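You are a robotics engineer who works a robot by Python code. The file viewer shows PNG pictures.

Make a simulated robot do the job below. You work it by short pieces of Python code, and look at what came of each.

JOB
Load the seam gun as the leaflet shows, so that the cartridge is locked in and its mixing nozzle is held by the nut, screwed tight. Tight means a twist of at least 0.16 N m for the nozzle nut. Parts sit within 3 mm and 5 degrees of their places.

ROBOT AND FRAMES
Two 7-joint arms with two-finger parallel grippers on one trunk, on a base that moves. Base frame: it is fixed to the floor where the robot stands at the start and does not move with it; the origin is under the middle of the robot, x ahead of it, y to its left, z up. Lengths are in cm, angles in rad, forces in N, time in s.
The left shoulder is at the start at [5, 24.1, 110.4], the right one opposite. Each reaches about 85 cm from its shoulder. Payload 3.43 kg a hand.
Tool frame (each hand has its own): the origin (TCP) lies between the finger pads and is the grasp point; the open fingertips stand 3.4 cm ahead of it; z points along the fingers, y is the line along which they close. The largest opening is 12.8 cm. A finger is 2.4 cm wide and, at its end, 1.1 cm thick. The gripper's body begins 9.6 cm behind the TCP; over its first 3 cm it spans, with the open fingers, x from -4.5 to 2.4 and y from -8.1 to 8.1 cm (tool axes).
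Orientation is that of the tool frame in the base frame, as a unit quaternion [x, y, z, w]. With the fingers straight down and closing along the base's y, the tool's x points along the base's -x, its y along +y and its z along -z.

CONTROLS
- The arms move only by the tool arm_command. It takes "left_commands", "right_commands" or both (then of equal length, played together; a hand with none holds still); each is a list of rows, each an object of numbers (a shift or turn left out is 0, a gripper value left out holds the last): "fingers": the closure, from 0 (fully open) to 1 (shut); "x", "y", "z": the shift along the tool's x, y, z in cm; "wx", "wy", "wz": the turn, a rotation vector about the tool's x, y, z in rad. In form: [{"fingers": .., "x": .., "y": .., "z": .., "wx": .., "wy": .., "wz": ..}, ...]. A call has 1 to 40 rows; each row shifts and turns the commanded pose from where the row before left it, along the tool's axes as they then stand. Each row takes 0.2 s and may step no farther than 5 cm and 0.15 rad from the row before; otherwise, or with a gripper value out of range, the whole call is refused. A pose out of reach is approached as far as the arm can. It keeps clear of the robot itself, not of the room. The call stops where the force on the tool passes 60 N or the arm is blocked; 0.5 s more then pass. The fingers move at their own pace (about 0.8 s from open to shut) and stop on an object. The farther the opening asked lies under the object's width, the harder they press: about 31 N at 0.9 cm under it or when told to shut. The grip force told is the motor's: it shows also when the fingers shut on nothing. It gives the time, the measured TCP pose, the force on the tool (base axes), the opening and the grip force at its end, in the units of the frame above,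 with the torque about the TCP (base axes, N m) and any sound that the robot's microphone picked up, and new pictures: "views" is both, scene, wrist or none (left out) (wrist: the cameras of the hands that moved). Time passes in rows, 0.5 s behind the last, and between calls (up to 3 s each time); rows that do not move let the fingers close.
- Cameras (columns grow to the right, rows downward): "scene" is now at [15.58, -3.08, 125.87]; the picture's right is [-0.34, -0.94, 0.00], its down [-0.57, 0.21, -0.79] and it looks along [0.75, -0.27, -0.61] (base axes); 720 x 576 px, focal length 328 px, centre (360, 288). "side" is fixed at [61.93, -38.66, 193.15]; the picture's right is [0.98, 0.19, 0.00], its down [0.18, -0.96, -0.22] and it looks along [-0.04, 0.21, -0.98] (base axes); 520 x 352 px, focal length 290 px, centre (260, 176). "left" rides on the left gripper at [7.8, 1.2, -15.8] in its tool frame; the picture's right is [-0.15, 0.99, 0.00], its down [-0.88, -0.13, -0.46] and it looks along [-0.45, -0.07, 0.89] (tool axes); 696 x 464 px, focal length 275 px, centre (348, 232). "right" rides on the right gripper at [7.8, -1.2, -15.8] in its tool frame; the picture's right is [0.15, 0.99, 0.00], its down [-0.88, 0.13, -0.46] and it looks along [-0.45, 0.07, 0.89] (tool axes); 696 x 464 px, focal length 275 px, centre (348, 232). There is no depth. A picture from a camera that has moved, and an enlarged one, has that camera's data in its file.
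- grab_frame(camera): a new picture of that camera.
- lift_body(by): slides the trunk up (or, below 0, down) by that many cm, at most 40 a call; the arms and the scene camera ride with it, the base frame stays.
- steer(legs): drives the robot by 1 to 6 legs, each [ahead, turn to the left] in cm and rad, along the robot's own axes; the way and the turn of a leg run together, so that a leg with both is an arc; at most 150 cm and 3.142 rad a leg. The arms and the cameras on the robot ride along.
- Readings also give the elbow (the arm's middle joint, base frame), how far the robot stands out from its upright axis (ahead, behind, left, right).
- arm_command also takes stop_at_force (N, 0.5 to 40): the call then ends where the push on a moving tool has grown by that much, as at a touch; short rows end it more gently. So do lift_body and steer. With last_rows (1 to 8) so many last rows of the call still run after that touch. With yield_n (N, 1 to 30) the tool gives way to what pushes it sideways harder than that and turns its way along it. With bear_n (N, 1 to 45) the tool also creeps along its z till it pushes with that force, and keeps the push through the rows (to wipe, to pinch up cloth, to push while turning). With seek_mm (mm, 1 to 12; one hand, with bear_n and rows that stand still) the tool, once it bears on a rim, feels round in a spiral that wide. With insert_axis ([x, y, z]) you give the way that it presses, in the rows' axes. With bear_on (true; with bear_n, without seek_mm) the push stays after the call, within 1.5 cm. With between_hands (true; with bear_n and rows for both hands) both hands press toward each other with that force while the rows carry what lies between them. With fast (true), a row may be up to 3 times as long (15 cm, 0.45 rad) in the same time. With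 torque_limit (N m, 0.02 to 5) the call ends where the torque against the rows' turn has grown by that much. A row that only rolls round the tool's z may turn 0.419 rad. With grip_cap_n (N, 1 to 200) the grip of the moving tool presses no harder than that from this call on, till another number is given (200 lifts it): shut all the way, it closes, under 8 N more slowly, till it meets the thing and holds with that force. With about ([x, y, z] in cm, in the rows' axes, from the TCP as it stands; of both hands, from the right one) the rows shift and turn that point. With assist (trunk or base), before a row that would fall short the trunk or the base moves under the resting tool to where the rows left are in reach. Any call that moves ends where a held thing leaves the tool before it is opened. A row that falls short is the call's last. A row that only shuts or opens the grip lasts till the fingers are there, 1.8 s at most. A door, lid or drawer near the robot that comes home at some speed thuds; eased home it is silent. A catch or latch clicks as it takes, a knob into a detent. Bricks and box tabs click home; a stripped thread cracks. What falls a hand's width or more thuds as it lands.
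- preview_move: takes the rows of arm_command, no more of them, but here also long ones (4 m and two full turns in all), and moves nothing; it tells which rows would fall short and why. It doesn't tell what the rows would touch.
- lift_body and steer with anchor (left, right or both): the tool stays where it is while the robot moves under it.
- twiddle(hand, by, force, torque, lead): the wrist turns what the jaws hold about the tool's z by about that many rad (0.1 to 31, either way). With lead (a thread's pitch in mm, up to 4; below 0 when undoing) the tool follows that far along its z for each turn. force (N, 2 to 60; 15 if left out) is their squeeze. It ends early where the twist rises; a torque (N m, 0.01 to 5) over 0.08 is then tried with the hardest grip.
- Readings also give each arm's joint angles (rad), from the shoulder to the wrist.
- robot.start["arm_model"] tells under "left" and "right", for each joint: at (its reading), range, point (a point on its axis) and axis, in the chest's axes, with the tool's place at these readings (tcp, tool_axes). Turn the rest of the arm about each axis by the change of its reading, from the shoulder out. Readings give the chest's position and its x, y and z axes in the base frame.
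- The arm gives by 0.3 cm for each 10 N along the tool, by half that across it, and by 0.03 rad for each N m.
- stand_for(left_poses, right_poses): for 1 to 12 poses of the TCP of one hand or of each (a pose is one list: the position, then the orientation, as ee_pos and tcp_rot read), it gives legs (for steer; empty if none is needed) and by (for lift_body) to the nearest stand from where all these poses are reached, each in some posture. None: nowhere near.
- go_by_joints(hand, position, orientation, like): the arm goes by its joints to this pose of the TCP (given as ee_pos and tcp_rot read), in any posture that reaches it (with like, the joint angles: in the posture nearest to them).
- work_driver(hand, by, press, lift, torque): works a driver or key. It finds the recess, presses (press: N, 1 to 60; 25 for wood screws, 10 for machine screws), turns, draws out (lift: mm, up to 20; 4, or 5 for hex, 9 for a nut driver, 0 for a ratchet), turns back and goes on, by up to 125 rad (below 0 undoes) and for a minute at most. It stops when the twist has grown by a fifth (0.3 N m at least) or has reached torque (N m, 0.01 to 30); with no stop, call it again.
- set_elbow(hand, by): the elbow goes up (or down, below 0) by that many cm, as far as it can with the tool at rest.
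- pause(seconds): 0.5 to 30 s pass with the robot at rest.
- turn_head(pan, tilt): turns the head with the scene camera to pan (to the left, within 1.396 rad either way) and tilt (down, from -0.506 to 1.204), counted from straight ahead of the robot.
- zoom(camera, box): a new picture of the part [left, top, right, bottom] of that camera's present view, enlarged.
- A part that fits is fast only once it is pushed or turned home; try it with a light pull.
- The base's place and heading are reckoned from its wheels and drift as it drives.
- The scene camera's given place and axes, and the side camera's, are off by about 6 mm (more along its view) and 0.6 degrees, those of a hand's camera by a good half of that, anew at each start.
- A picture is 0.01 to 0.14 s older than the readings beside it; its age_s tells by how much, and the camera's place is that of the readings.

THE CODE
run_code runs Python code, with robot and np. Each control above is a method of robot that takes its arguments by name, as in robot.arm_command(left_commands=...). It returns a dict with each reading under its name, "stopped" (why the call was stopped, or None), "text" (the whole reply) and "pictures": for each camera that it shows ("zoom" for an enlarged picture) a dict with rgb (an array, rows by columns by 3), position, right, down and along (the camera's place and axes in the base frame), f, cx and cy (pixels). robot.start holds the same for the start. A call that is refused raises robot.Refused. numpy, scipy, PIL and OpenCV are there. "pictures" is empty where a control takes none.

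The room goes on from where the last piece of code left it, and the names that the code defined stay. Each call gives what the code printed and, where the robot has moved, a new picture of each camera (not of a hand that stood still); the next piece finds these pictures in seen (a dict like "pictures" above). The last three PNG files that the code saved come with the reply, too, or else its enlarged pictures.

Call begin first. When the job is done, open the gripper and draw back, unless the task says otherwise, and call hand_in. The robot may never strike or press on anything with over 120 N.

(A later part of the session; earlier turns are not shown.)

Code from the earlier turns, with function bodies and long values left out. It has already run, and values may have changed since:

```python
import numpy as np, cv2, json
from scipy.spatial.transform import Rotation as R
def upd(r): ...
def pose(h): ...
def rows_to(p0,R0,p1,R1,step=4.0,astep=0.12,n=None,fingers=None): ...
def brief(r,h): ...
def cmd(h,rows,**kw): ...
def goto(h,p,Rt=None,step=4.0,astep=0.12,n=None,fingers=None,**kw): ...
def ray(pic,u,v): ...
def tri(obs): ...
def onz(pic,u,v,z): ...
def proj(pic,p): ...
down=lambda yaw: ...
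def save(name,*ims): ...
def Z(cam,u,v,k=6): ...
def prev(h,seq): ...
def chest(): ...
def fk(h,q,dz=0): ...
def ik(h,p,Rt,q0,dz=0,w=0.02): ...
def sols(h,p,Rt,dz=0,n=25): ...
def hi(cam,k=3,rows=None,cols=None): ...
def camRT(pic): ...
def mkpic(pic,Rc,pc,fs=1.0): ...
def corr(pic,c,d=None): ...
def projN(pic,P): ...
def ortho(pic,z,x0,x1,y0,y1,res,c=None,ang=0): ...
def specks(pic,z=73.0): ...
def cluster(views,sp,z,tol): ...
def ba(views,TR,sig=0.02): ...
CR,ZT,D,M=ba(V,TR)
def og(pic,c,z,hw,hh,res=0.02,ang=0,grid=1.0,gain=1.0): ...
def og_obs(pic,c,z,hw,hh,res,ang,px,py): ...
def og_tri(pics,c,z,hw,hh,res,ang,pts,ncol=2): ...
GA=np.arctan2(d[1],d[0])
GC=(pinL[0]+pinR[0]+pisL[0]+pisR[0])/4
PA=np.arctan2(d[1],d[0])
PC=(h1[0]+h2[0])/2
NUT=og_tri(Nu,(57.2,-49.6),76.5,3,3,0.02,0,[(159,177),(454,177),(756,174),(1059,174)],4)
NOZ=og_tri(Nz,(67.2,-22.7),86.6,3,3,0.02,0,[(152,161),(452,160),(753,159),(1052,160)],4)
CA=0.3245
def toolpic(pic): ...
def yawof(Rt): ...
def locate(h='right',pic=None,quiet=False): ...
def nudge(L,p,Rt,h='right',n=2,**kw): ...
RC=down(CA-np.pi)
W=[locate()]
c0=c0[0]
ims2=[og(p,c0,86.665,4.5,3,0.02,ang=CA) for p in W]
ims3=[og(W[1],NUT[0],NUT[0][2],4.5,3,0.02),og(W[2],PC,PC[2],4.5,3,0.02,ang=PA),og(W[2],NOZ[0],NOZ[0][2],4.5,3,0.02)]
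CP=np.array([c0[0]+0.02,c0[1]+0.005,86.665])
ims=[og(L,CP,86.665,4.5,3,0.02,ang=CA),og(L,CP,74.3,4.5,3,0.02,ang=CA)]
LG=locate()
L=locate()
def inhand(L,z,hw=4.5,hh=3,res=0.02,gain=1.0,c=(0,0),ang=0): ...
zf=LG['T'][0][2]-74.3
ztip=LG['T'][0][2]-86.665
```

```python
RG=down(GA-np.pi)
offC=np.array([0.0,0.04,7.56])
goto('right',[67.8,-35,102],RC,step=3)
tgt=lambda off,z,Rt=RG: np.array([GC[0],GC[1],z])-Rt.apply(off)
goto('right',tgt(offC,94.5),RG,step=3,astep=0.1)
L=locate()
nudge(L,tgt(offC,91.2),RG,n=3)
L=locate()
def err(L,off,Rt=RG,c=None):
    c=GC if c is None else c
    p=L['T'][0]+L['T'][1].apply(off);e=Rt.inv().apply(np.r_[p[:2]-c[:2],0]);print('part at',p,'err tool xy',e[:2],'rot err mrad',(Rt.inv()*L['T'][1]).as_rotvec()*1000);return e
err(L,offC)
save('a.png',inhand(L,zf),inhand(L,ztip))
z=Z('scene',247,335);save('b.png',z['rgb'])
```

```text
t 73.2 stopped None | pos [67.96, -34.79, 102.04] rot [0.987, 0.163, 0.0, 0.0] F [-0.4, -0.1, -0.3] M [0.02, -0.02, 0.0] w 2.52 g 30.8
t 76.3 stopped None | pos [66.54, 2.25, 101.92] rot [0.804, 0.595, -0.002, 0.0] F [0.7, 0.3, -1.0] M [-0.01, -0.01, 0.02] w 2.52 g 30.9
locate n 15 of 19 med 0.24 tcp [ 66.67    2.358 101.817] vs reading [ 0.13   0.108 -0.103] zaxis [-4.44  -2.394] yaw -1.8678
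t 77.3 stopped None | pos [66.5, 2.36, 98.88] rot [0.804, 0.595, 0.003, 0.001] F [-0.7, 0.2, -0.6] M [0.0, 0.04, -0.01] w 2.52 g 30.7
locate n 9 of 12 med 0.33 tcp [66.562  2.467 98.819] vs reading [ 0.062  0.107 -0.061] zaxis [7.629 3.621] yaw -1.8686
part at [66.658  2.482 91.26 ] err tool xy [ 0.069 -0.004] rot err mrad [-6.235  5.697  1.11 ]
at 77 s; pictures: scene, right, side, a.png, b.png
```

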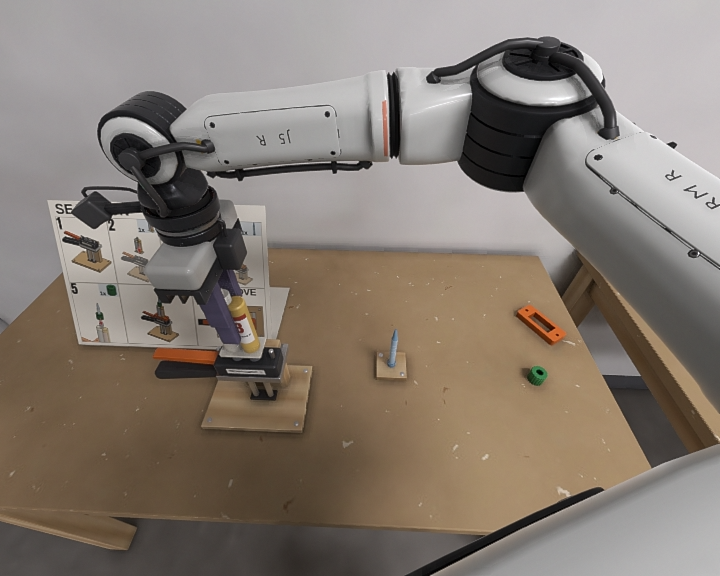

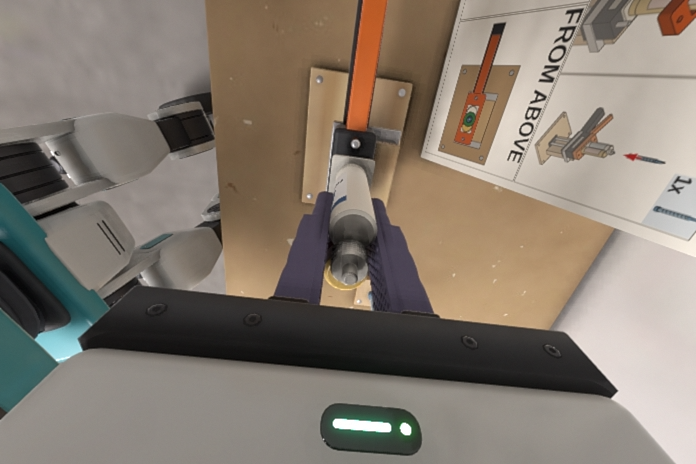

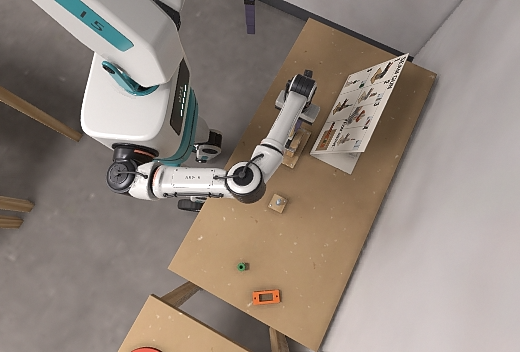

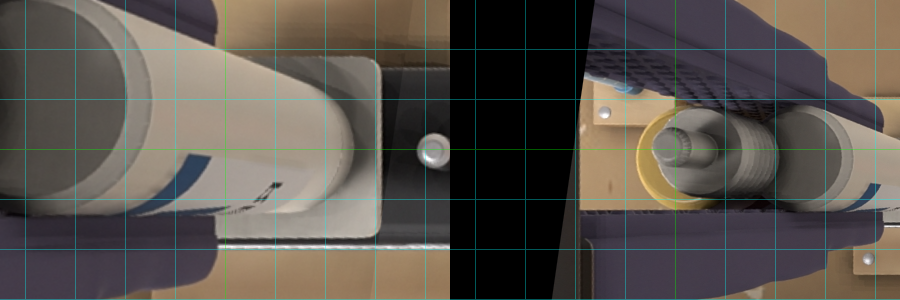

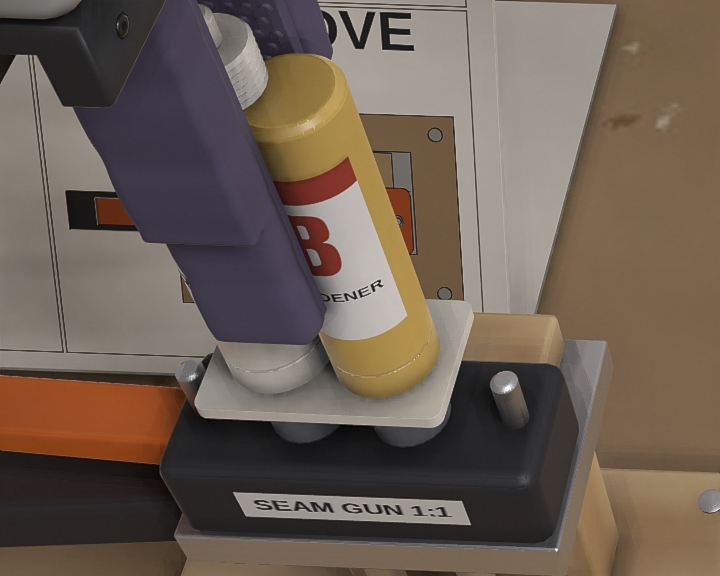

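```python
def servo(L,off,z,Rt=RG,g=0.7,gr=0.6,c=None,n=2,**kw):
    c=GC if c is None else c
    p0,R0=L['T'];R1=R0*R.from_rotvec(gr*(R0.inv()*Rt).as_rotvec())
    pp=p0+R0.apply(off);p1=np.r_[pp[:2]+g*(c[:2]-pp[:2]),z]
    return cmd('right',rows_to(p0,R0,p1-R1.apply(off),R1,n=n),**kw)
servo(L,offC,90.35)
L=locate();e=err(L,offC)
if np.linalg.norm(e)>0.06:
    servo(L,offC,90.3,n=1);L=locate();e=err(L,offC)
r=cmd('right',[dict(z=0.15)]*11,stop_at_force=5)
print(r['text'])
L=locate();e=err(L,offC)
save('a.png',inhand(L,zf),inhand(L,ztip))
z=Z('scene',247,335);save('b.png',z['rgb'])
```

```text
t 78.1 stopped None | pos [66.51, 2.42, 97.91] rot [0.804, 0.594, -0.001, 0.0] F [0.1, -0.3, -0.9] M [-0.01, -0.01, -0.01] w 2.52 g 31.0
locate n 9 of 11 med 0.26 tcp [66.479  2.439 97.9  ] vs reading [-0.031  0.019 -0.01 ] zaxis [-0.901 -1.171] yaw -1.8688
part at [66.51   2.418 90.34 ] err tool xy [-0.036 -0.126] rot err mrad [ 0.518 -1.384  1.372]
t 78.5 stopped None | pos [66.57, 2.28, 98.09] rot [0.804, 0.595, -0.001, 0.0] F [-0.2, -0.7, -1.7] M [0.0, 0.04, -0.03] w 2.52 g 30.8
locate n 9 of 15 med 0.5 tcp [66.586  2.399 97.94 ] vs reading [ 0.016  0.119 -0.15 ] zaxis [-0.562 -0.792] yaw -1.8688
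part at [66.62   2.381 90.38 ] err tool xy [-0.039 -0.011] rot err mrad [ 0.305 -0.922  1.334]
t 81.5 stopped stopped in row 11 (right hand): the force on the tool changed by as much as was asked; the commanded pose now lies on the row's line, as far along as the tool got | pos [66.59, 2.33, 96.55] rot [0.804, 0.594, 0.0, 0.0] F [-0.2, 0.3, 0.0] M [-0.02, -0.01, 0.0] w 2.52 g 30.4
time: 81.5
left_ee_pos: [48.01, 27.31, 120.97]
left_tcp_rot: [-0.048, 0.999, 0.0, 0.0]
left_wrist_force: [0.9, 0.0, -0.2]
left_moment: [0.03, -0.02, 0.0]
left_width: 12.81
left_grasp_force: 0.0
left_joint angles: [2.416, 1.117, -1.674, 1.953, -0.944, 2.021, -2.178]
left_elbow: [29.57, 46.56, 130.55]
right_ee_pos: [66.59, 2.33, 96.55]
right_tcp_rot: [0.804, 0.594, 0.0, 0.0]
right_wrist_force: [-0.2, 0.3, 0.0]
right_moment: [-0.02, -0.01, 0.0]
right_width: 2.52
right_grasp_force: 30.4
right_joint angles: [1.724, 0.044, -1.758, 1.286, -1.372, 1.445, 0.038]
right_elbow: [56.99, -25.92, 123.48]
right joints allow a turn about the tool's z of: [2.967, -2.967]
trunk travel left (down, up): [-36.3, 3.8]
robot x, y, heading: [18.88, -6.11, 0.098]
stands out: [54.9, 28.0, 57.5, 29.8]
chest position: [19.08, -5.88, 119.16]
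chest axes: [[0.9955, 0.0943, 0.0001], [-0.0943, 0.9955, 0.0], [-0.0001, 0.0, 1.0]]
head pan, tilt: [-0.349, 0.798]
stopped in row 11 (right hand): the force on the tool changed by as much as was asked; the commanded pose now lies on the row's line, as far along as the tool got
locate n 9 of 10 med 0.41 tcp [66.619  2.436 96.53 ] vs reading [ 0.029  0.106 -0.02 ] zaxis [ 0.546 -0.747] yaw -1.8691
part at [66.662  2.418 88.971] err tool xy [0.009 0.019] rot err mrad [-0.741 -0.554  1.585]
at 82 s; pictures: scene, right, side, a.png, b.png
```

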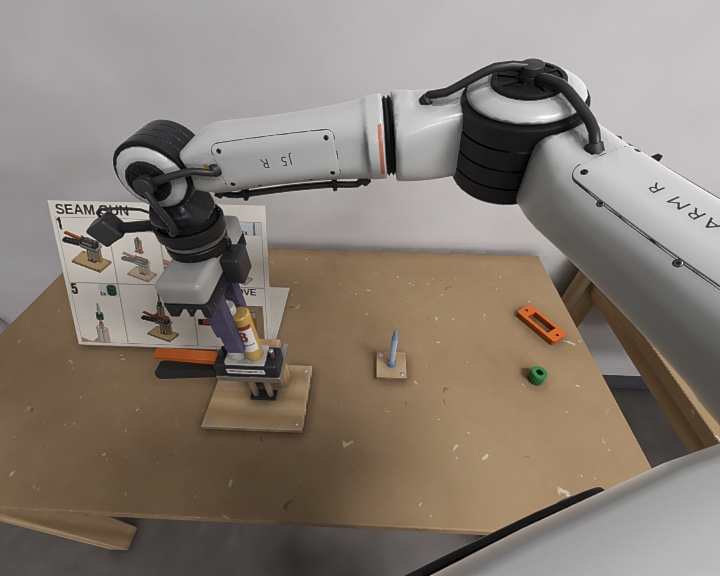

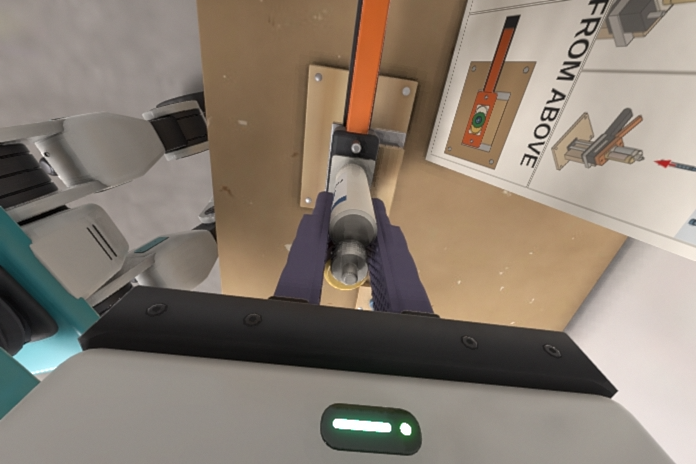

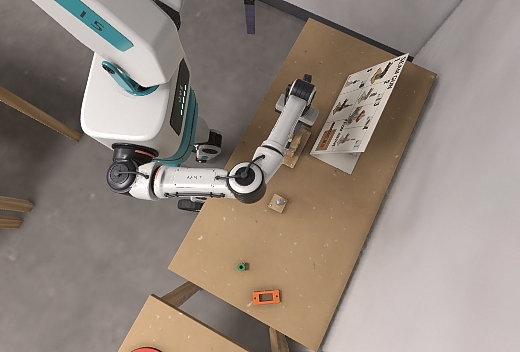

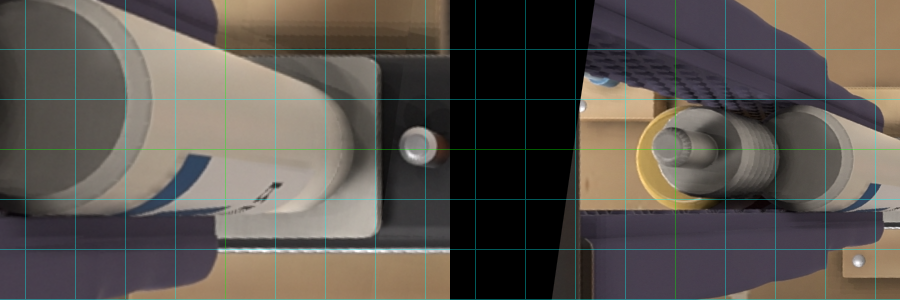

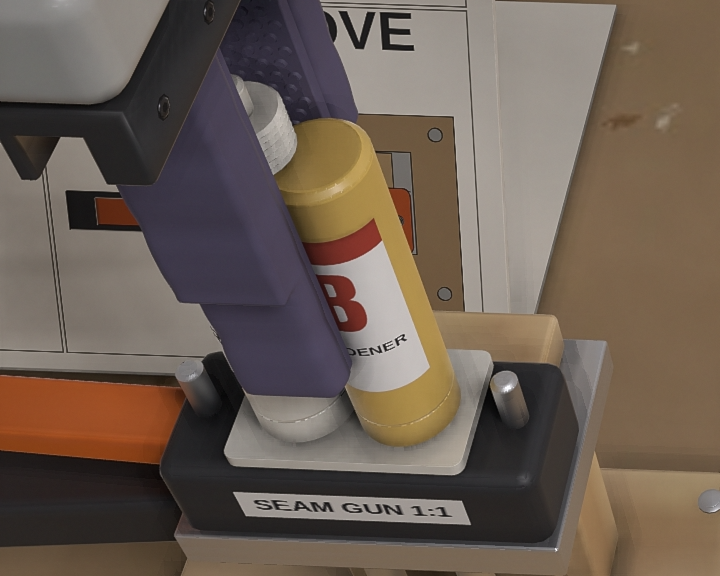

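```python
def extra(r):
    print([l for l in r['text'].split('\n') if not any(l.startswith(k) for k in ('time','left_','right_','right joints','trunk','robot x','stands','chest','head'))])
r=cmd('right',[dict()]*8,bear_n=10);extra(r)
L=locate();e=err(L,offC)
save('a.png',inhand(L,zf),inhand(L,ztip))
```

```text
t 83.3 stopped None | pos [66.58, 2.33, 96.55] rot [0.804, 0.594, 0.0, 0.0] F [-0.2, -0.8, 8.4] M [-0.06, -0.05, -0.01] w 2.52 g 30.6
[]
locate n 9 of 10 med 0.41 tcp [66.64   2.423 96.542] vs reading [ 0.06   0.093 -0.008] zaxis [0.447 0.009] yaw -1.8696
part at [66.682  2.411 88.982] err tool xy [0.007 0.04 ] rot err mrad [-0.425  0.14   2.1  ]
at 83 s; pictures: scene, side, a.png
```

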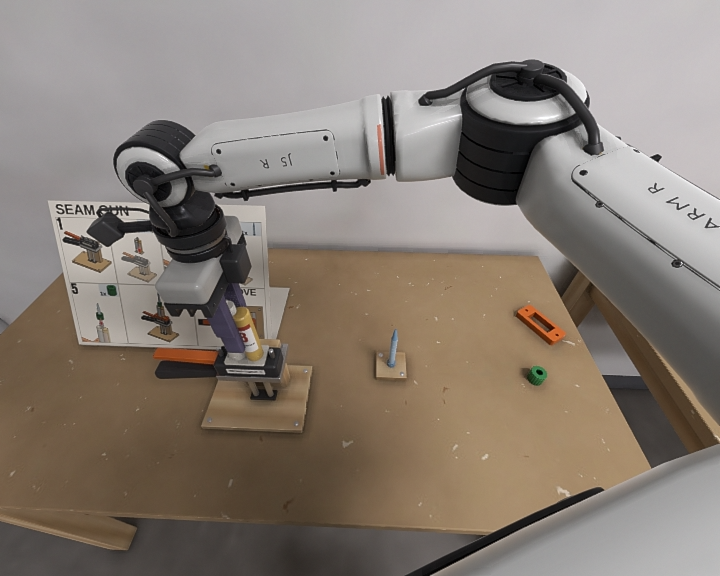

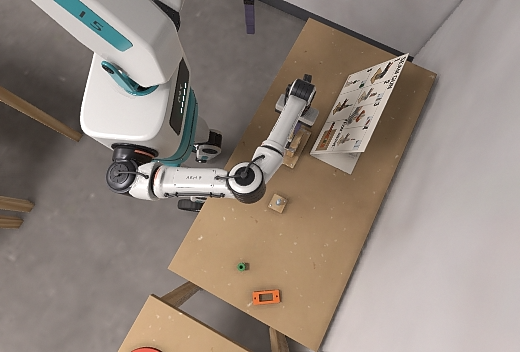

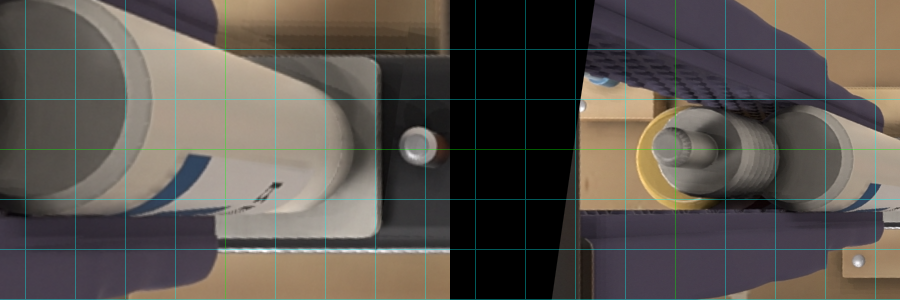

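```python
cmd('right',[dict(fingers=0.45)])
r=cmd('right',[dict(z=-3)]*4)
LC=locate()
ims=[og(LC,GC,89.3,5.5,3,0.02,ang=GA),og(LC,GC,101.7,5.5,3,0.02,ang=GA)]
RP=down(PA-np.pi)
goto('right',[66,-20,108],down(-2.2))
goto('right',[PC[0],PC[1],96],RP)
goto('right',[PC[0],PC[1],83],RP)
L=locate()
ims.append(og(L,PC,PC[2],5.5,3,0.02,ang=PA))
save('a.png',np.vstack(ims))
```

```text
t 84.9 stopped None | pos [66.59, 2.33, 96.55] rot [0.804, 0.594, 0.0, 0.0] F [1.0, -0.7, -0.7] M [-0.01, 0.0, -0.03] w 6.98 g 0.0
t 86.2 stopped None | pos [66.6, 2.19, 108.39] rot [0.804, 0.594, 0.0, 0.0] F [0.2, 0.1, 0.0] M [0.02, -0.01, 0.03] w 6.98 g 0.0
locate n 17 of 21 med 0.33 tcp [ 66.691   2.235 108.282] vs reading [ 0.091  0.045 -0.108] zaxis [0.738 1.135] yaw -1.8691
t 87.8 stopped None | pos [65.65, -19.89, 107.87] rot [0.89, 0.456, 0.002, -0.001] F [-0.2, -0.4, 0.0] M [-0.01, 0.01, 0.02] w 6.98 g 0.0
t 90.5 stopped None | pos [69.09, -59.3, 96.14] rot [0.991, 0.136, -0.003, 0.001] F [0.5, 0.8, -0.3] M [-0.01, 0.01, 0.0] w 6.98 g 0.1
t 91.9 stopped None | pos [68.82, -59.09, 82.95] rot [0.991, 0.132, 0.002, 0.0] F [0.2, -0.1, -0.6] M [0.01, 0.01, 0.0] w 6.98 g 0.1
locate n 9 of 9 med 0.32 tcp [ 68.764 -59.128  82.929] vs reading [-0.056 -0.038 -0.021] zaxis [ 3.234 -1.154] yaw -2.8785
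at 92 s; pictures: scene, right, side, a.png
```

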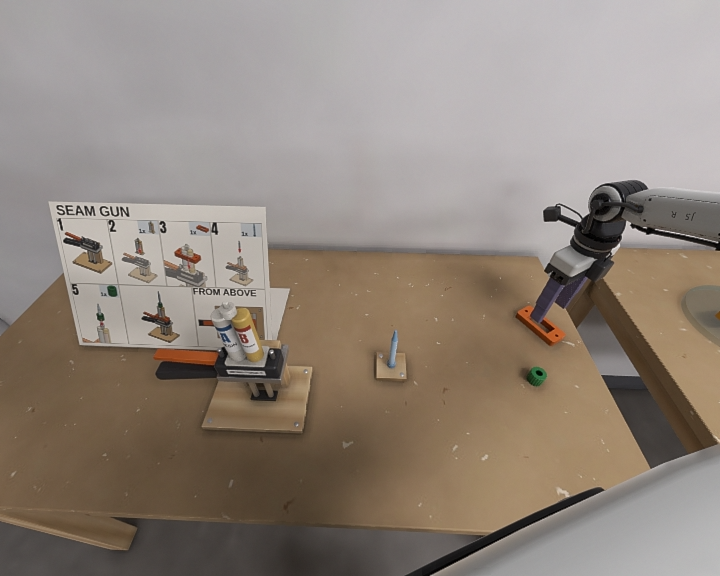

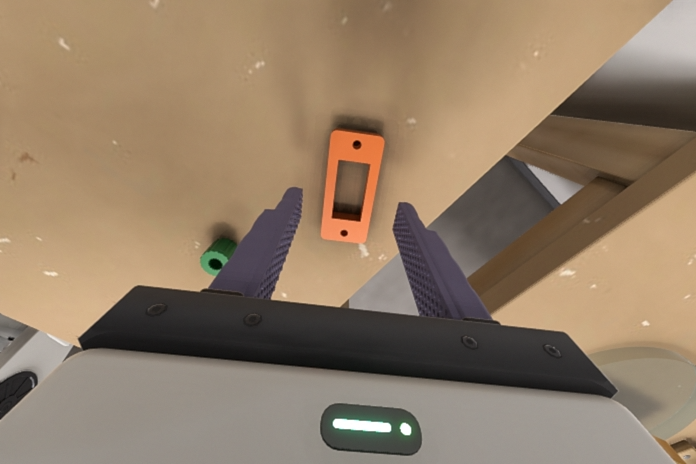

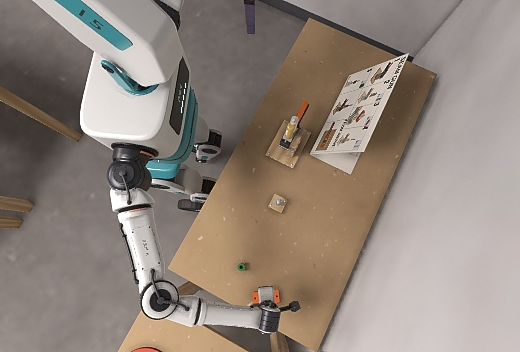

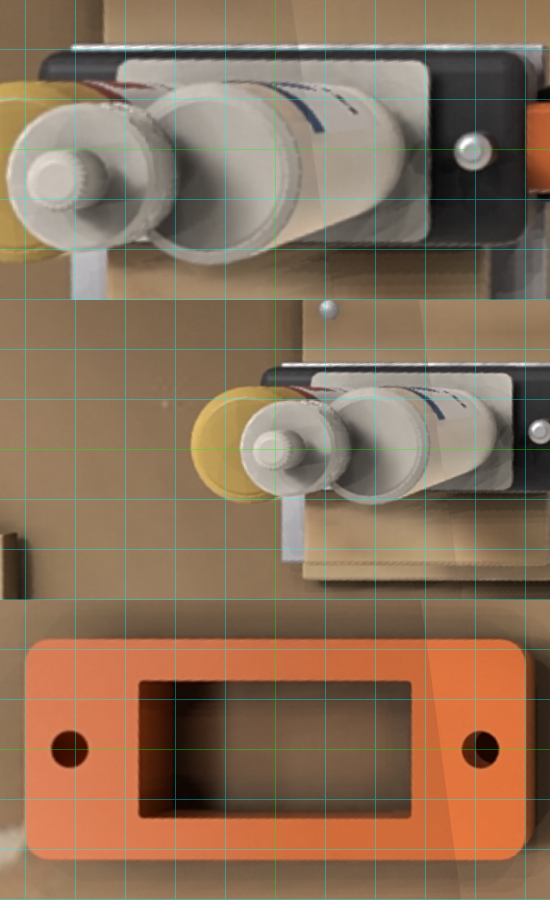

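```python
z0=np.zeros(3)
servo(L,z0,79.5,RP,c=PC,g=0.8,gr=0.8)
L=locate();err(L,z0,RP,PC)
servo(L,z0,77.65,RP,c=PC,n=4,stop_at_force=3)
L=locate();e=err(L,z0,RP,PC)
if np.linalg.norm(e)>0.08 or abs(L['T'][0][2]-77.65)>0.12:
    servo(L,z0,77.65,RP,c=PC,n=1,stop_at_force=3);L=locate();e=err(L,z0,RP,PC)
save('a.png',og(L,PC,PC[2],5.5,3.8,0.02,ang=PA))
z=Z('scene',541,322);save('b.png',z['rgb'])
```

```text
t 92.8 stopped None | pos [68.84, -59.28, 79.56] rot [0.991, 0.136, 0.0, 0.0] F [0.1, 0.2, 0.4] M [0.01, -0.01, 0.02] w 6.98 g 0.1
locate n 4 of 4 med 0.25 tcp [ 68.804 -59.301  79.589] vs reading [-0.036 -0.021  0.029] zaxis [ 2.626 -1.554] yaw -2.8694
part at [ 68.804 -59.301  79.589] err tool xy [-0.032  0.025] rot err mrad [-2.202  2.112 -0.229]
t 94.0 stopped None | pos [68.97, -59.34, 77.56] rot [0.991, 0.136, 0.001, 0.001] F [-0.7, -0.1, 0.3] M [0.02, -0.02, -0.01] w 6.98 g 0.1
locate n 5 of 5 med 0.3 tcp [ 68.916 -59.271  77.437] vs reading [-0.054  0.069 -0.123] zaxis [ 3.782 -0.744] yaw -2.8702
part at [ 68.916 -59.271  77.437] err tool xy [0.084 0.026] rot err mrad [-1.732  3.444  0.558]
t 94.7 stopped None | pos [68.82, -59.32, 77.75] rot [0.991, 0.136, -0.003, -0.001] F [0.0, -0.3, 0.1] M [0.01, 0.0, -0.01] w 6.98 g 0.0
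locate n 5 of 5 med 0.41 tcp [ 68.791 -59.27   77.702] vs reading [-0.029  0.05  -0.048] zaxis [-5.111  1.169] yaw -2.8697
part at [ 68.791 -59.27   77.702] err tool xy [-0.036 -0.008] rot err mrad [ 2.499 -4.609  0.043]
at 95 s; pictures: scene, right, side, a.png, b.png
```

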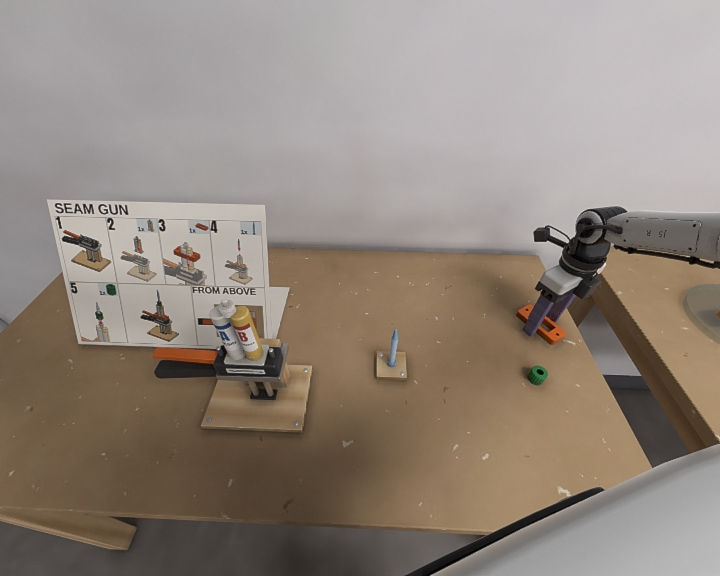

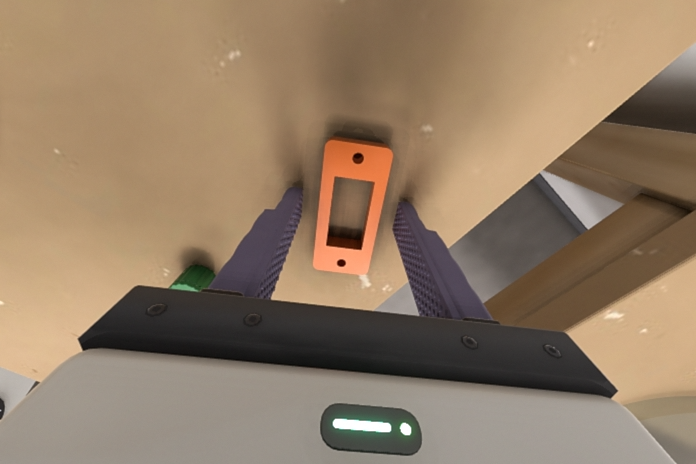

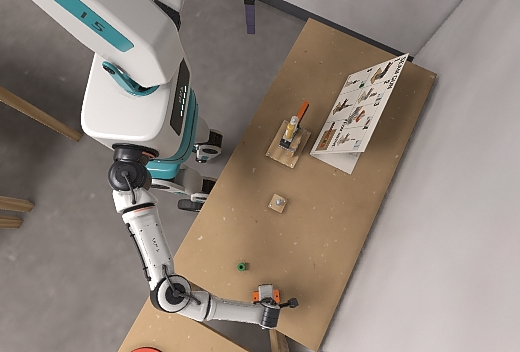

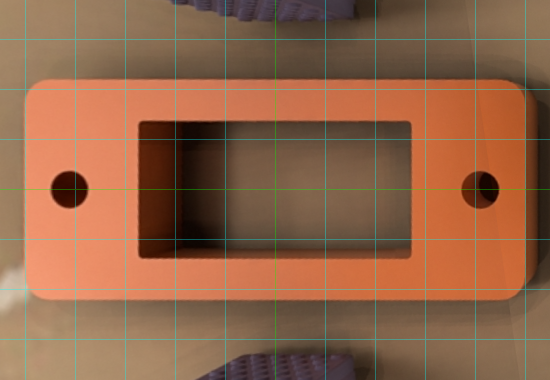

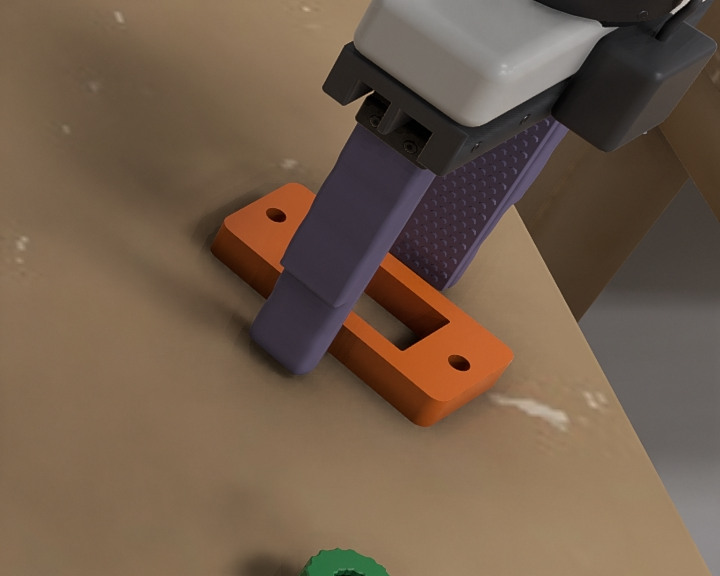

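```python
r=cmd('right',[dict(fingers=1.0)])
LG=locate()
zp=LG['T'][0][2]-PC[2];print(zp)
r=cmd('right',[dict(z=-1.5)]*4+[dict()]*2)
L=locate()
save('a.png',np.vstack([inhand(x,zp,5.5,2.6,0.01) for x in (LG,L)]))
```

```text
t 96.0 stopped None | pos [68.81, -59.33, 77.75] rot [0.991, 0.136, -0.003, -0.001] F [-0.4, -0.5, -0.1] M [0.02, -0.01, 0.01] w 4.28 g 31.4
locate n 5 of 5 med 0.26 tcp [ 68.788 -59.298  77.698] vs reading [-0.022  0.032 -0.052] zaxis [-5.659  1.85 ] yaw -2.8699
2.115160684278507
t 97.5 stopped None | pos [68.83, -59.2, 83.66] rot [0.991, 0.136, -0.003, -0.001] F [-0.5, 0.6, 0.3] M [-0.04, 0.01, -0.04] w 4.28 g 31.4
locate n 9 of 9 med 0.23 tcp [ 68.752 -59.285  83.619] vs reading [-0.078 -0.085 -0.041] zaxis [-4.19   1.926] yaw -2.87
at 98 s; pictures: scene, right, side, a.png
```

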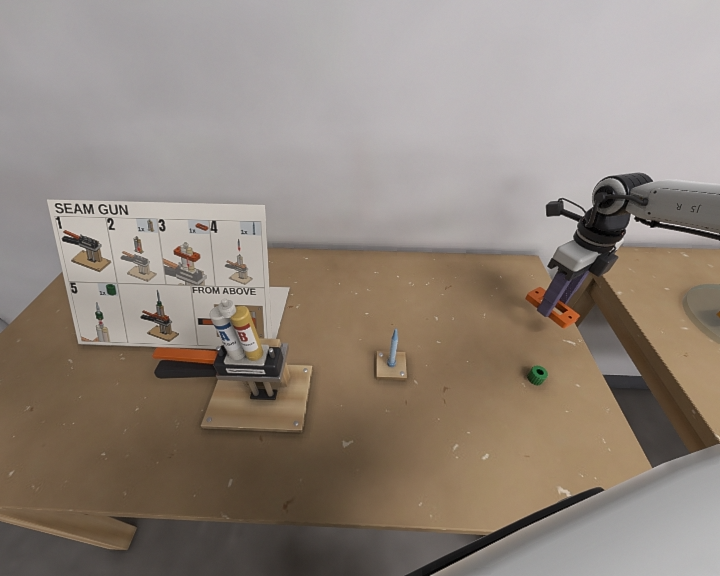

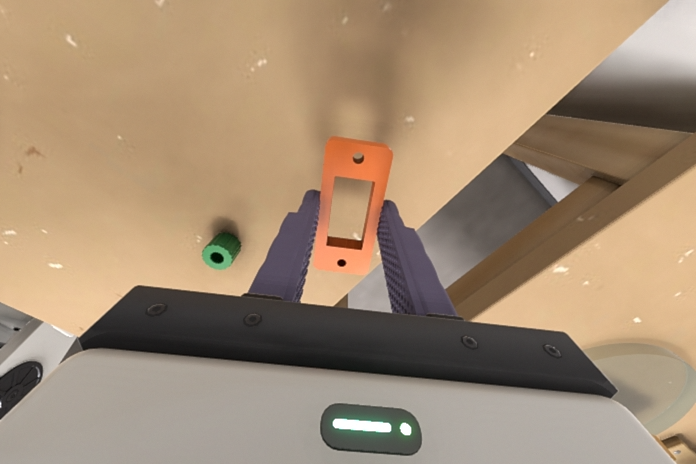

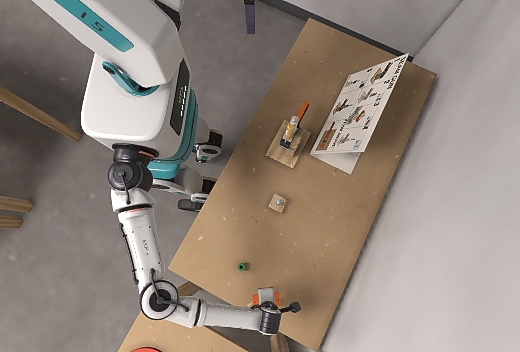

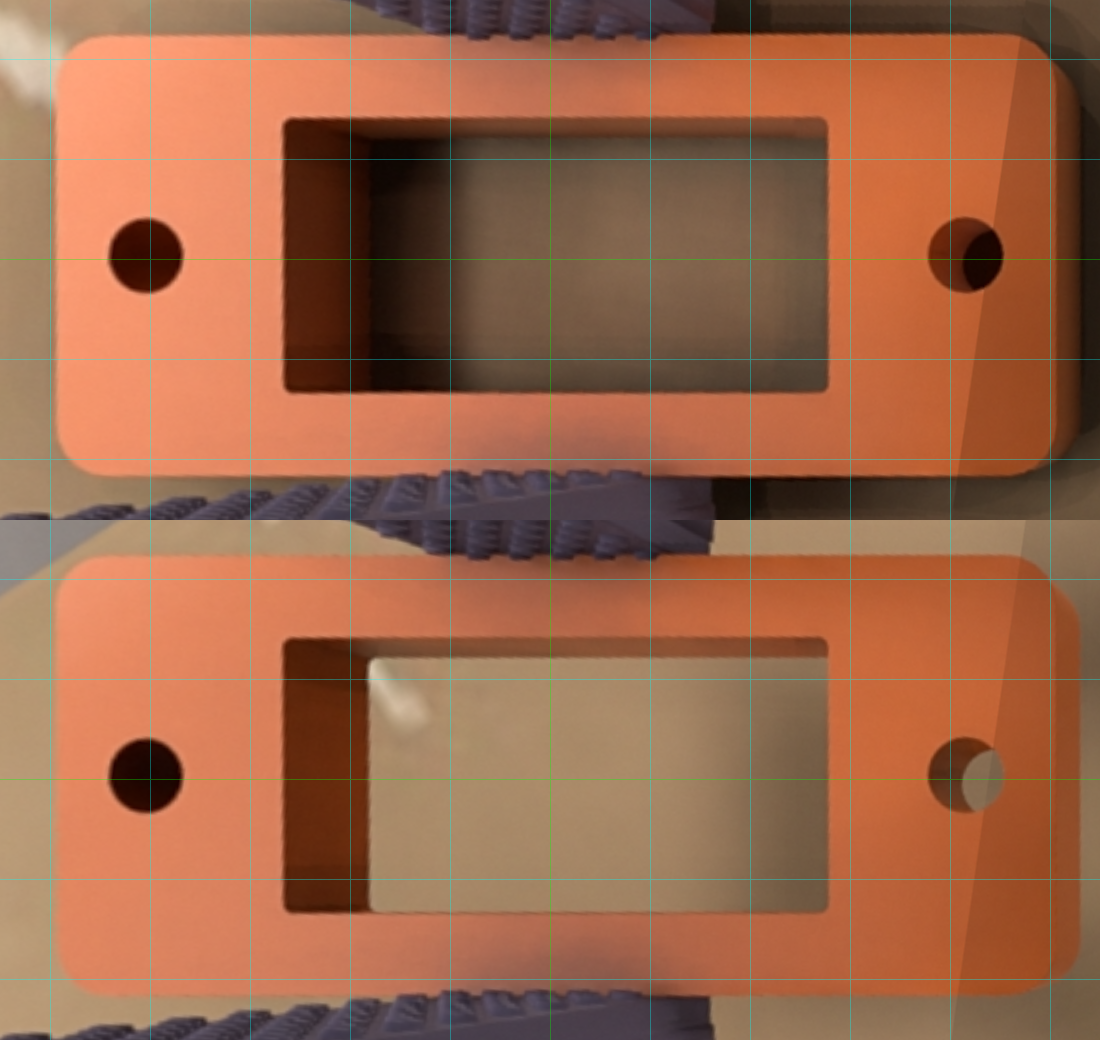

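```python
offP=np.array([0.068,0.04,3.715]);RG2=RG*R.from_rotvec([0,-0.004,-0.001])
goto('right',[68,-55,109],RP,step=3)
goto('right',[66,-20,109],down(-2.2),step=3)
goto('right',tgt(offP,104.5,RG2),RG2,step=3)
L=locate();err(L,offP,RG2)
servo(L,offP,102.3,RG2,g=0.9,gr=0.8)
L=locate();err(L,offP,RG2)
save('a.png',inhand(L,zp,5.5,2.6,0.01))
z=Z('scene',232,310);save('b.png',z['rgb'])
```

```text
t 99.8 stopped None | pos [67.96, -55.06, 108.97] rot [0.991, 0.137, 0.001, 0.0] F [-0.3, -0.3, 0.0] M [-0.03, 0.03, 0.02] w 4.28 g 31.5
t 102.7 stopped None | pos [66.22, -20.2, 108.88] rot [0.892, 0.452, 0.0, 0.001] F [-0.2, 0.0, -0.4] M [0.03, 0.02, 0.03] w 4.28 g 31.1
t 104.8 stopped None | pos [66.25, 2.65, 108.33] rot [0.803, 0.595, 0.0, 0.002] F [0.0, 0.1, 1.2] M [0.03, -0.01, -0.03] w 4.28 g 30.7
locate n 15 of 17 med 0.32 tcp [ 66.393   2.809 108.285] vs reading [ 0.143  0.159 -0.045] zaxis [ 2.579 -5.379] yaw -1.8667
part at [ 66.461   2.842 104.57 ] err tool xy [ 0.355 -0.297] rot err mrad [-4.037 -0.393  0.269]
t 105.7 stopped None | pos [66.56, 2.17, 106.0] rot [0.804, 0.595, 0.0, 0.001] F [1.0, 0.7, 0.4] M [0.0, -0.01, -0.04] w 4.28 g 30.8
locate n 16 of 18 med 0.19 tcp [ 66.525   2.263 105.958] vs reading [-0.035  0.093 -0.042] zaxis [ 1.808 -1.68 ] yaw -1.8676
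part at [ 66.59    2.31  102.243] err tool xy [-0.116 -0.018] rot err mrad [-2.219  2.921  1.171]
at 106 s; pictures: scene, right, side, a.png, b.png
```

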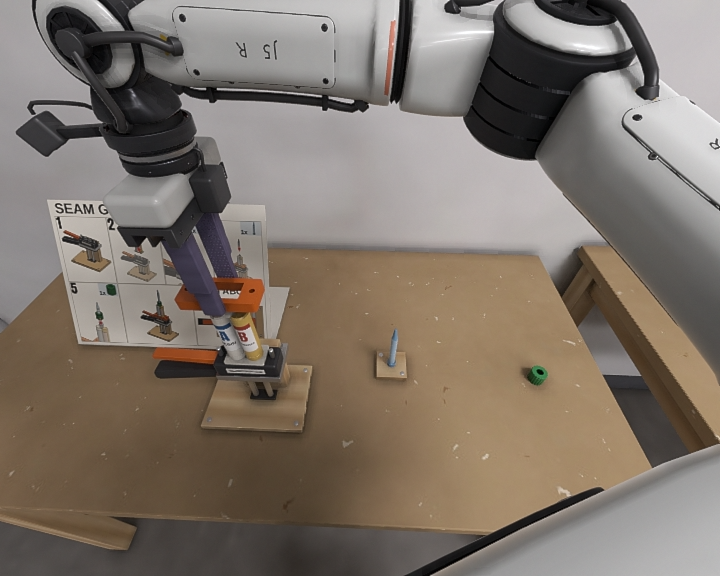

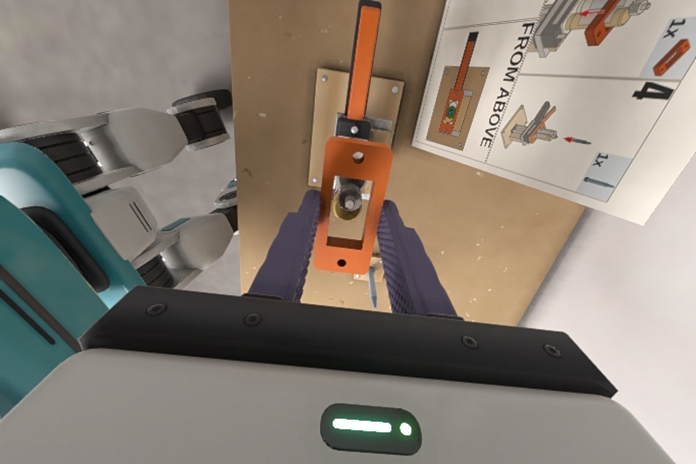

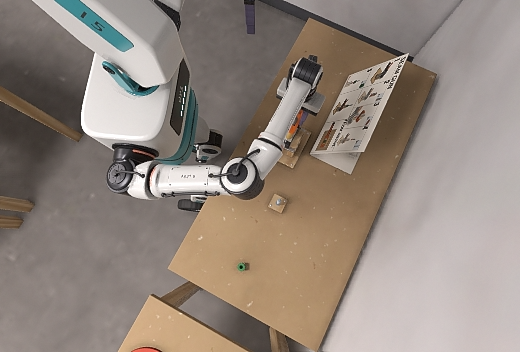

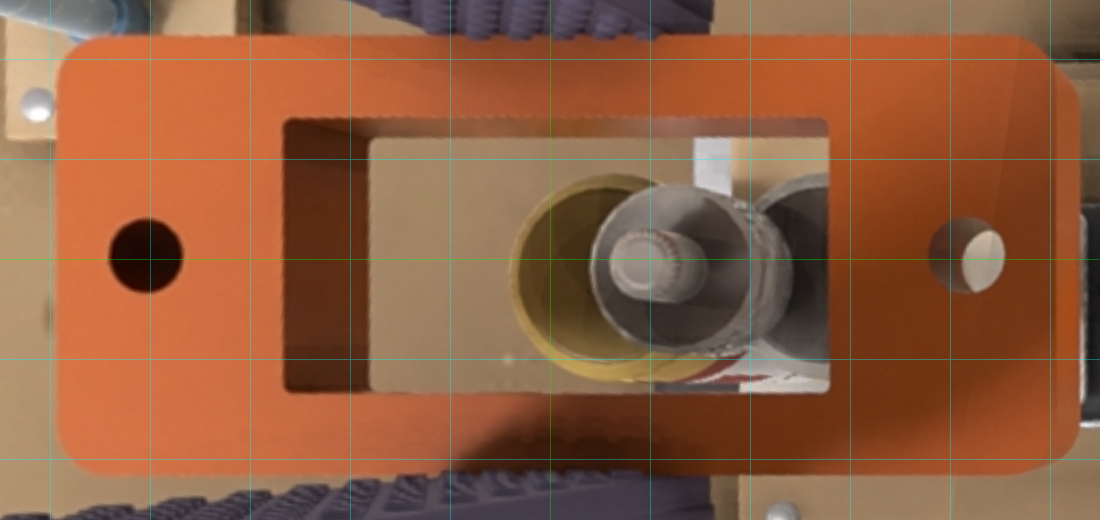

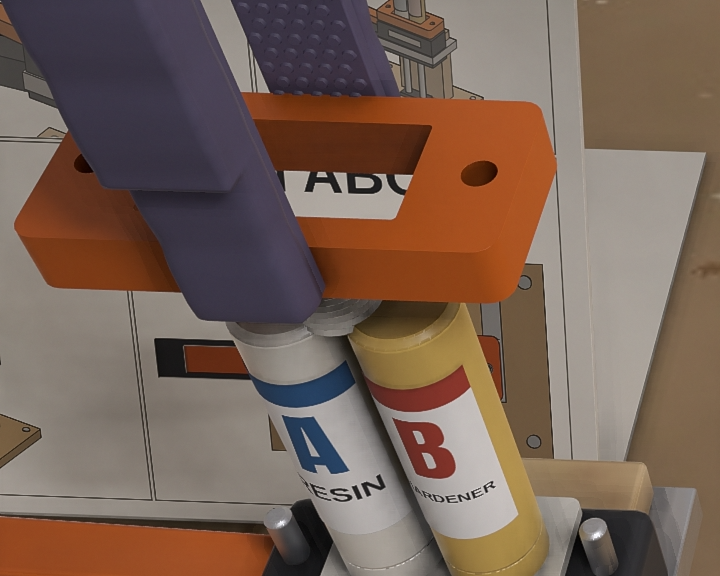

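```python
def align(L,off,z,Rt,tol=0.05,c=None,tries=4,n0=3,F=4):
    for k in range(tries):
        r=servo(L,off,z,Rt,g=0.75,gr=0.5,c=c,n=n0 if k==0 else 1,stop_at_force=F)
        L=locate(quiet=True);e=err(L,off,Rt,c)
        if r['stopped'] or np.linalg.norm(e)<tol: break
    return L,r
L,r=align(L,offP,100.05,RG2)
if not r['stopped']:
    r=cmd('right',[dict(z=0.2)]*10,stop_at_force=4);extra(r)
    L=locate();err(L,offP,RG2)
save('a.png',inhand(L,zp,5.5,2.6,0.01))
z=Z('scene',232,310);save('b.png',z['rgb'])
```

```text
t 106.9 stopped None | pos [66.45, 2.16, 103.92] rot [0.803, 0.595, 0.0, 0.002] F [0.5, 0.7, 0.1] M [-0.04, 0.01, -0.01] w 4.28 g 31.0
part at [ 66.722   2.273 100.085] err tool xy [-0.113  0.119] rot err mrad [-1.906  2.015  0.83 ]
t 107.3 stopped None | pos [66.53, 2.26, 103.78] rot [0.804, 0.595, -0.003, 0.0] F [-0.6, 0.3, -1.1] M [-0.01, 0.02, -0.01] w 4.28 g 30.4
part at [ 66.641   2.392 100.078] err tool xy [-0.023  0.007] rot err mrad [3.88  1.835 1.101]
t 109.7 stopped None | pos [66.44, 2.24, 101.88] rot [0.803, 0.595, -0.004, -0.002] F [0.3, 0.3, -0.5] M [-0.02, 0.01, 0.0] w 4.28 g 30.6
[]
locate n 13 of 16 med 0.38 tcp [ 66.535   2.343 101.857] vs reading [ 0.095  0.103 -0.023] zaxis [-6.51  -0.332] yaw -1.8673
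part at [66.569  2.395 98.142] err tool xy [-0.041 -0.064] rot err mrad [6.13  1.783 0.78 ]
at 110 s; pictures: scene, right, side, a.png, b.png
```

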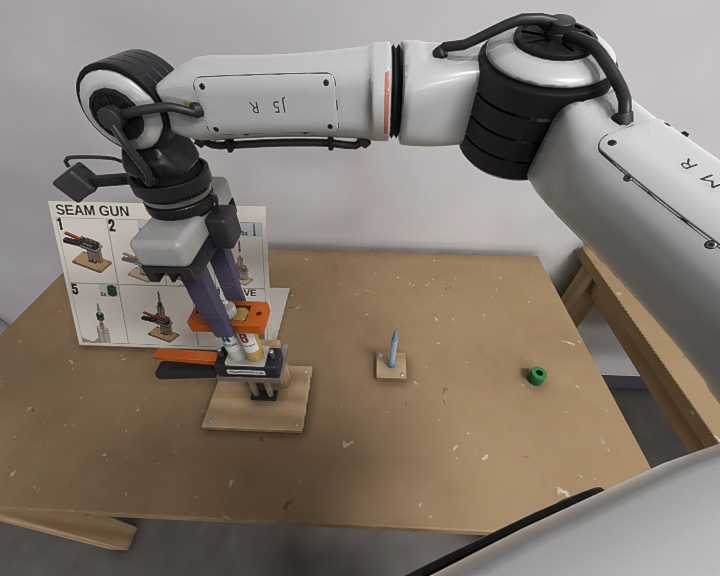

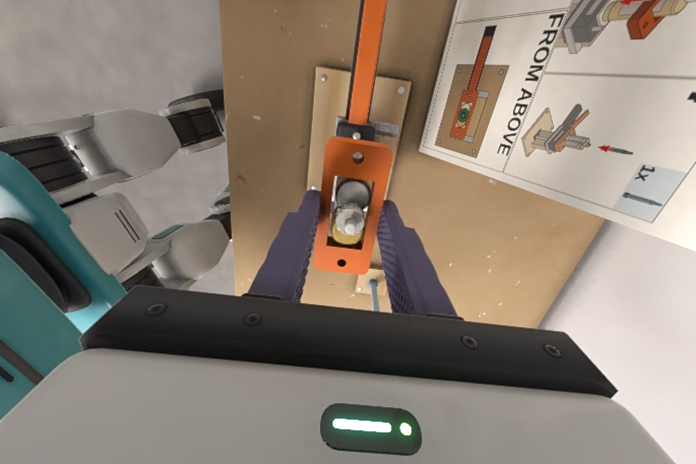

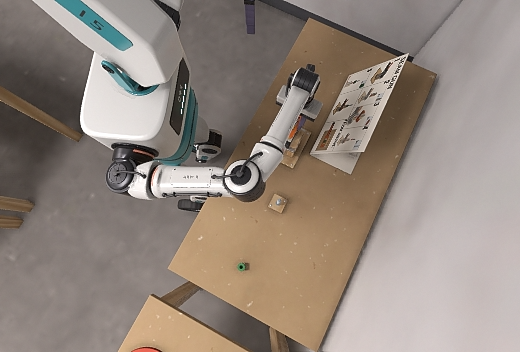

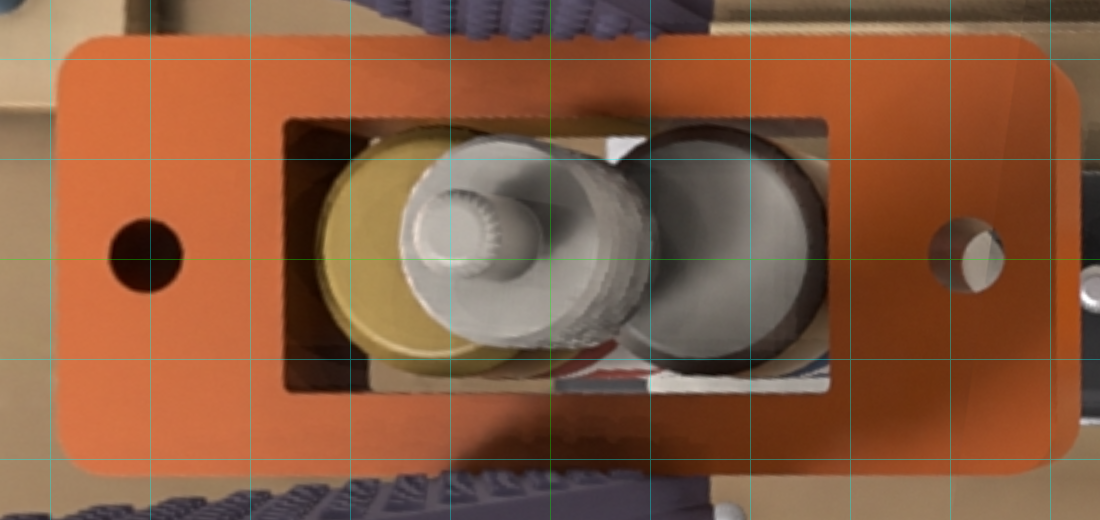

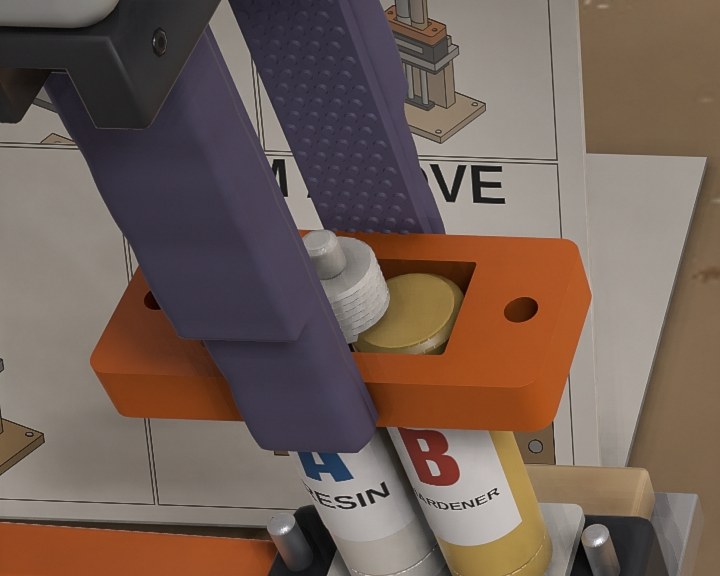

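```python
r=servo(L,offP,94.5,RG2,g=0.8,gr=0.6,n=8,stop_at_force=4)
L=locate();err(L,offP,RG2)
if not r['stopped']:
    L,r=align(L,offP,91.1,RG2,tol=0.04,n0=8)
save('a.png',inhand(L,zp,5.5,2.6,0.01))
z=Z('scene',240,335);save('b.png',z['rgb'])
```

```text
t 111.7 stopped None | pos [66.54, 2.28, 98.34] rot [0.804, 0.595, -0.001, 0.001] F [0.0, 0.2, -0.3] M [0.0, -0.02, -0.02] w 4.28 g 31.8
locate n 10 of 14 med 0.37 tcp [66.628  2.297 98.293] vs reading [ 0.088  0.017 -0.047] zaxis [ 1.006 -3.336] yaw -1.8674
part at [66.69   2.338 94.578] err tool xy [-0.06   0.069] rot err mrad [-1.936  1.102  0.908]
t 113.8 stopped None | pos [66.44, 2.44, 94.87] rot [0.803, 0.596, -0.001, 0.001] F [0.3, 0.2, -0.7] M [0.03, -0.01, -0.01] w 4.28 g 31.2
part at [66.564  2.471 91.072] err tool xy [ 0.031 -0.09 ] rot err mrad [-2.321  1.281  0.318]
t 114.3 stopped None | pos [66.52, 2.35, 94.78] rot [0.804, 0.595, -0.001, 0.001] F [0.3, -0.2, 0.3] M [0.01, -0.01, 0.0] w 4.28 g 31.4
part at [66.677  2.442 91.04 ] err tool xy [0.035 0.026] rot err mrad [-2.393  1.27   0.958]
t 114.9 stopped None | pos [66.59, 2.46, 94.78] rot [0.804, 0.595, -0.004, -0.002] F [-0.5, 0.5, -0.6] M [-0.03, 0.0, 0.01] w 4.28 g 31.2
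part at [66.547  2.493 91.013] err tool xy [ 0.046 -0.113] rot err mrad [6.65  0.014 0.529]
t 115.5 stopped None | pos [66.58, 2.42, 94.83] rot [0.804, 0.595, -0.002, 0.002] F [-0.9, 0.4, -1.4] M [-0.06, 0.01, 0.01] w 4.28 g 31.2
part at [66.69   2.433 91.155] err tool xy [0.031 0.041] rot err mrad [-1.51   1.027  0.839]
at 115 s; pictures: scene, right, side, a.png, b.png
```

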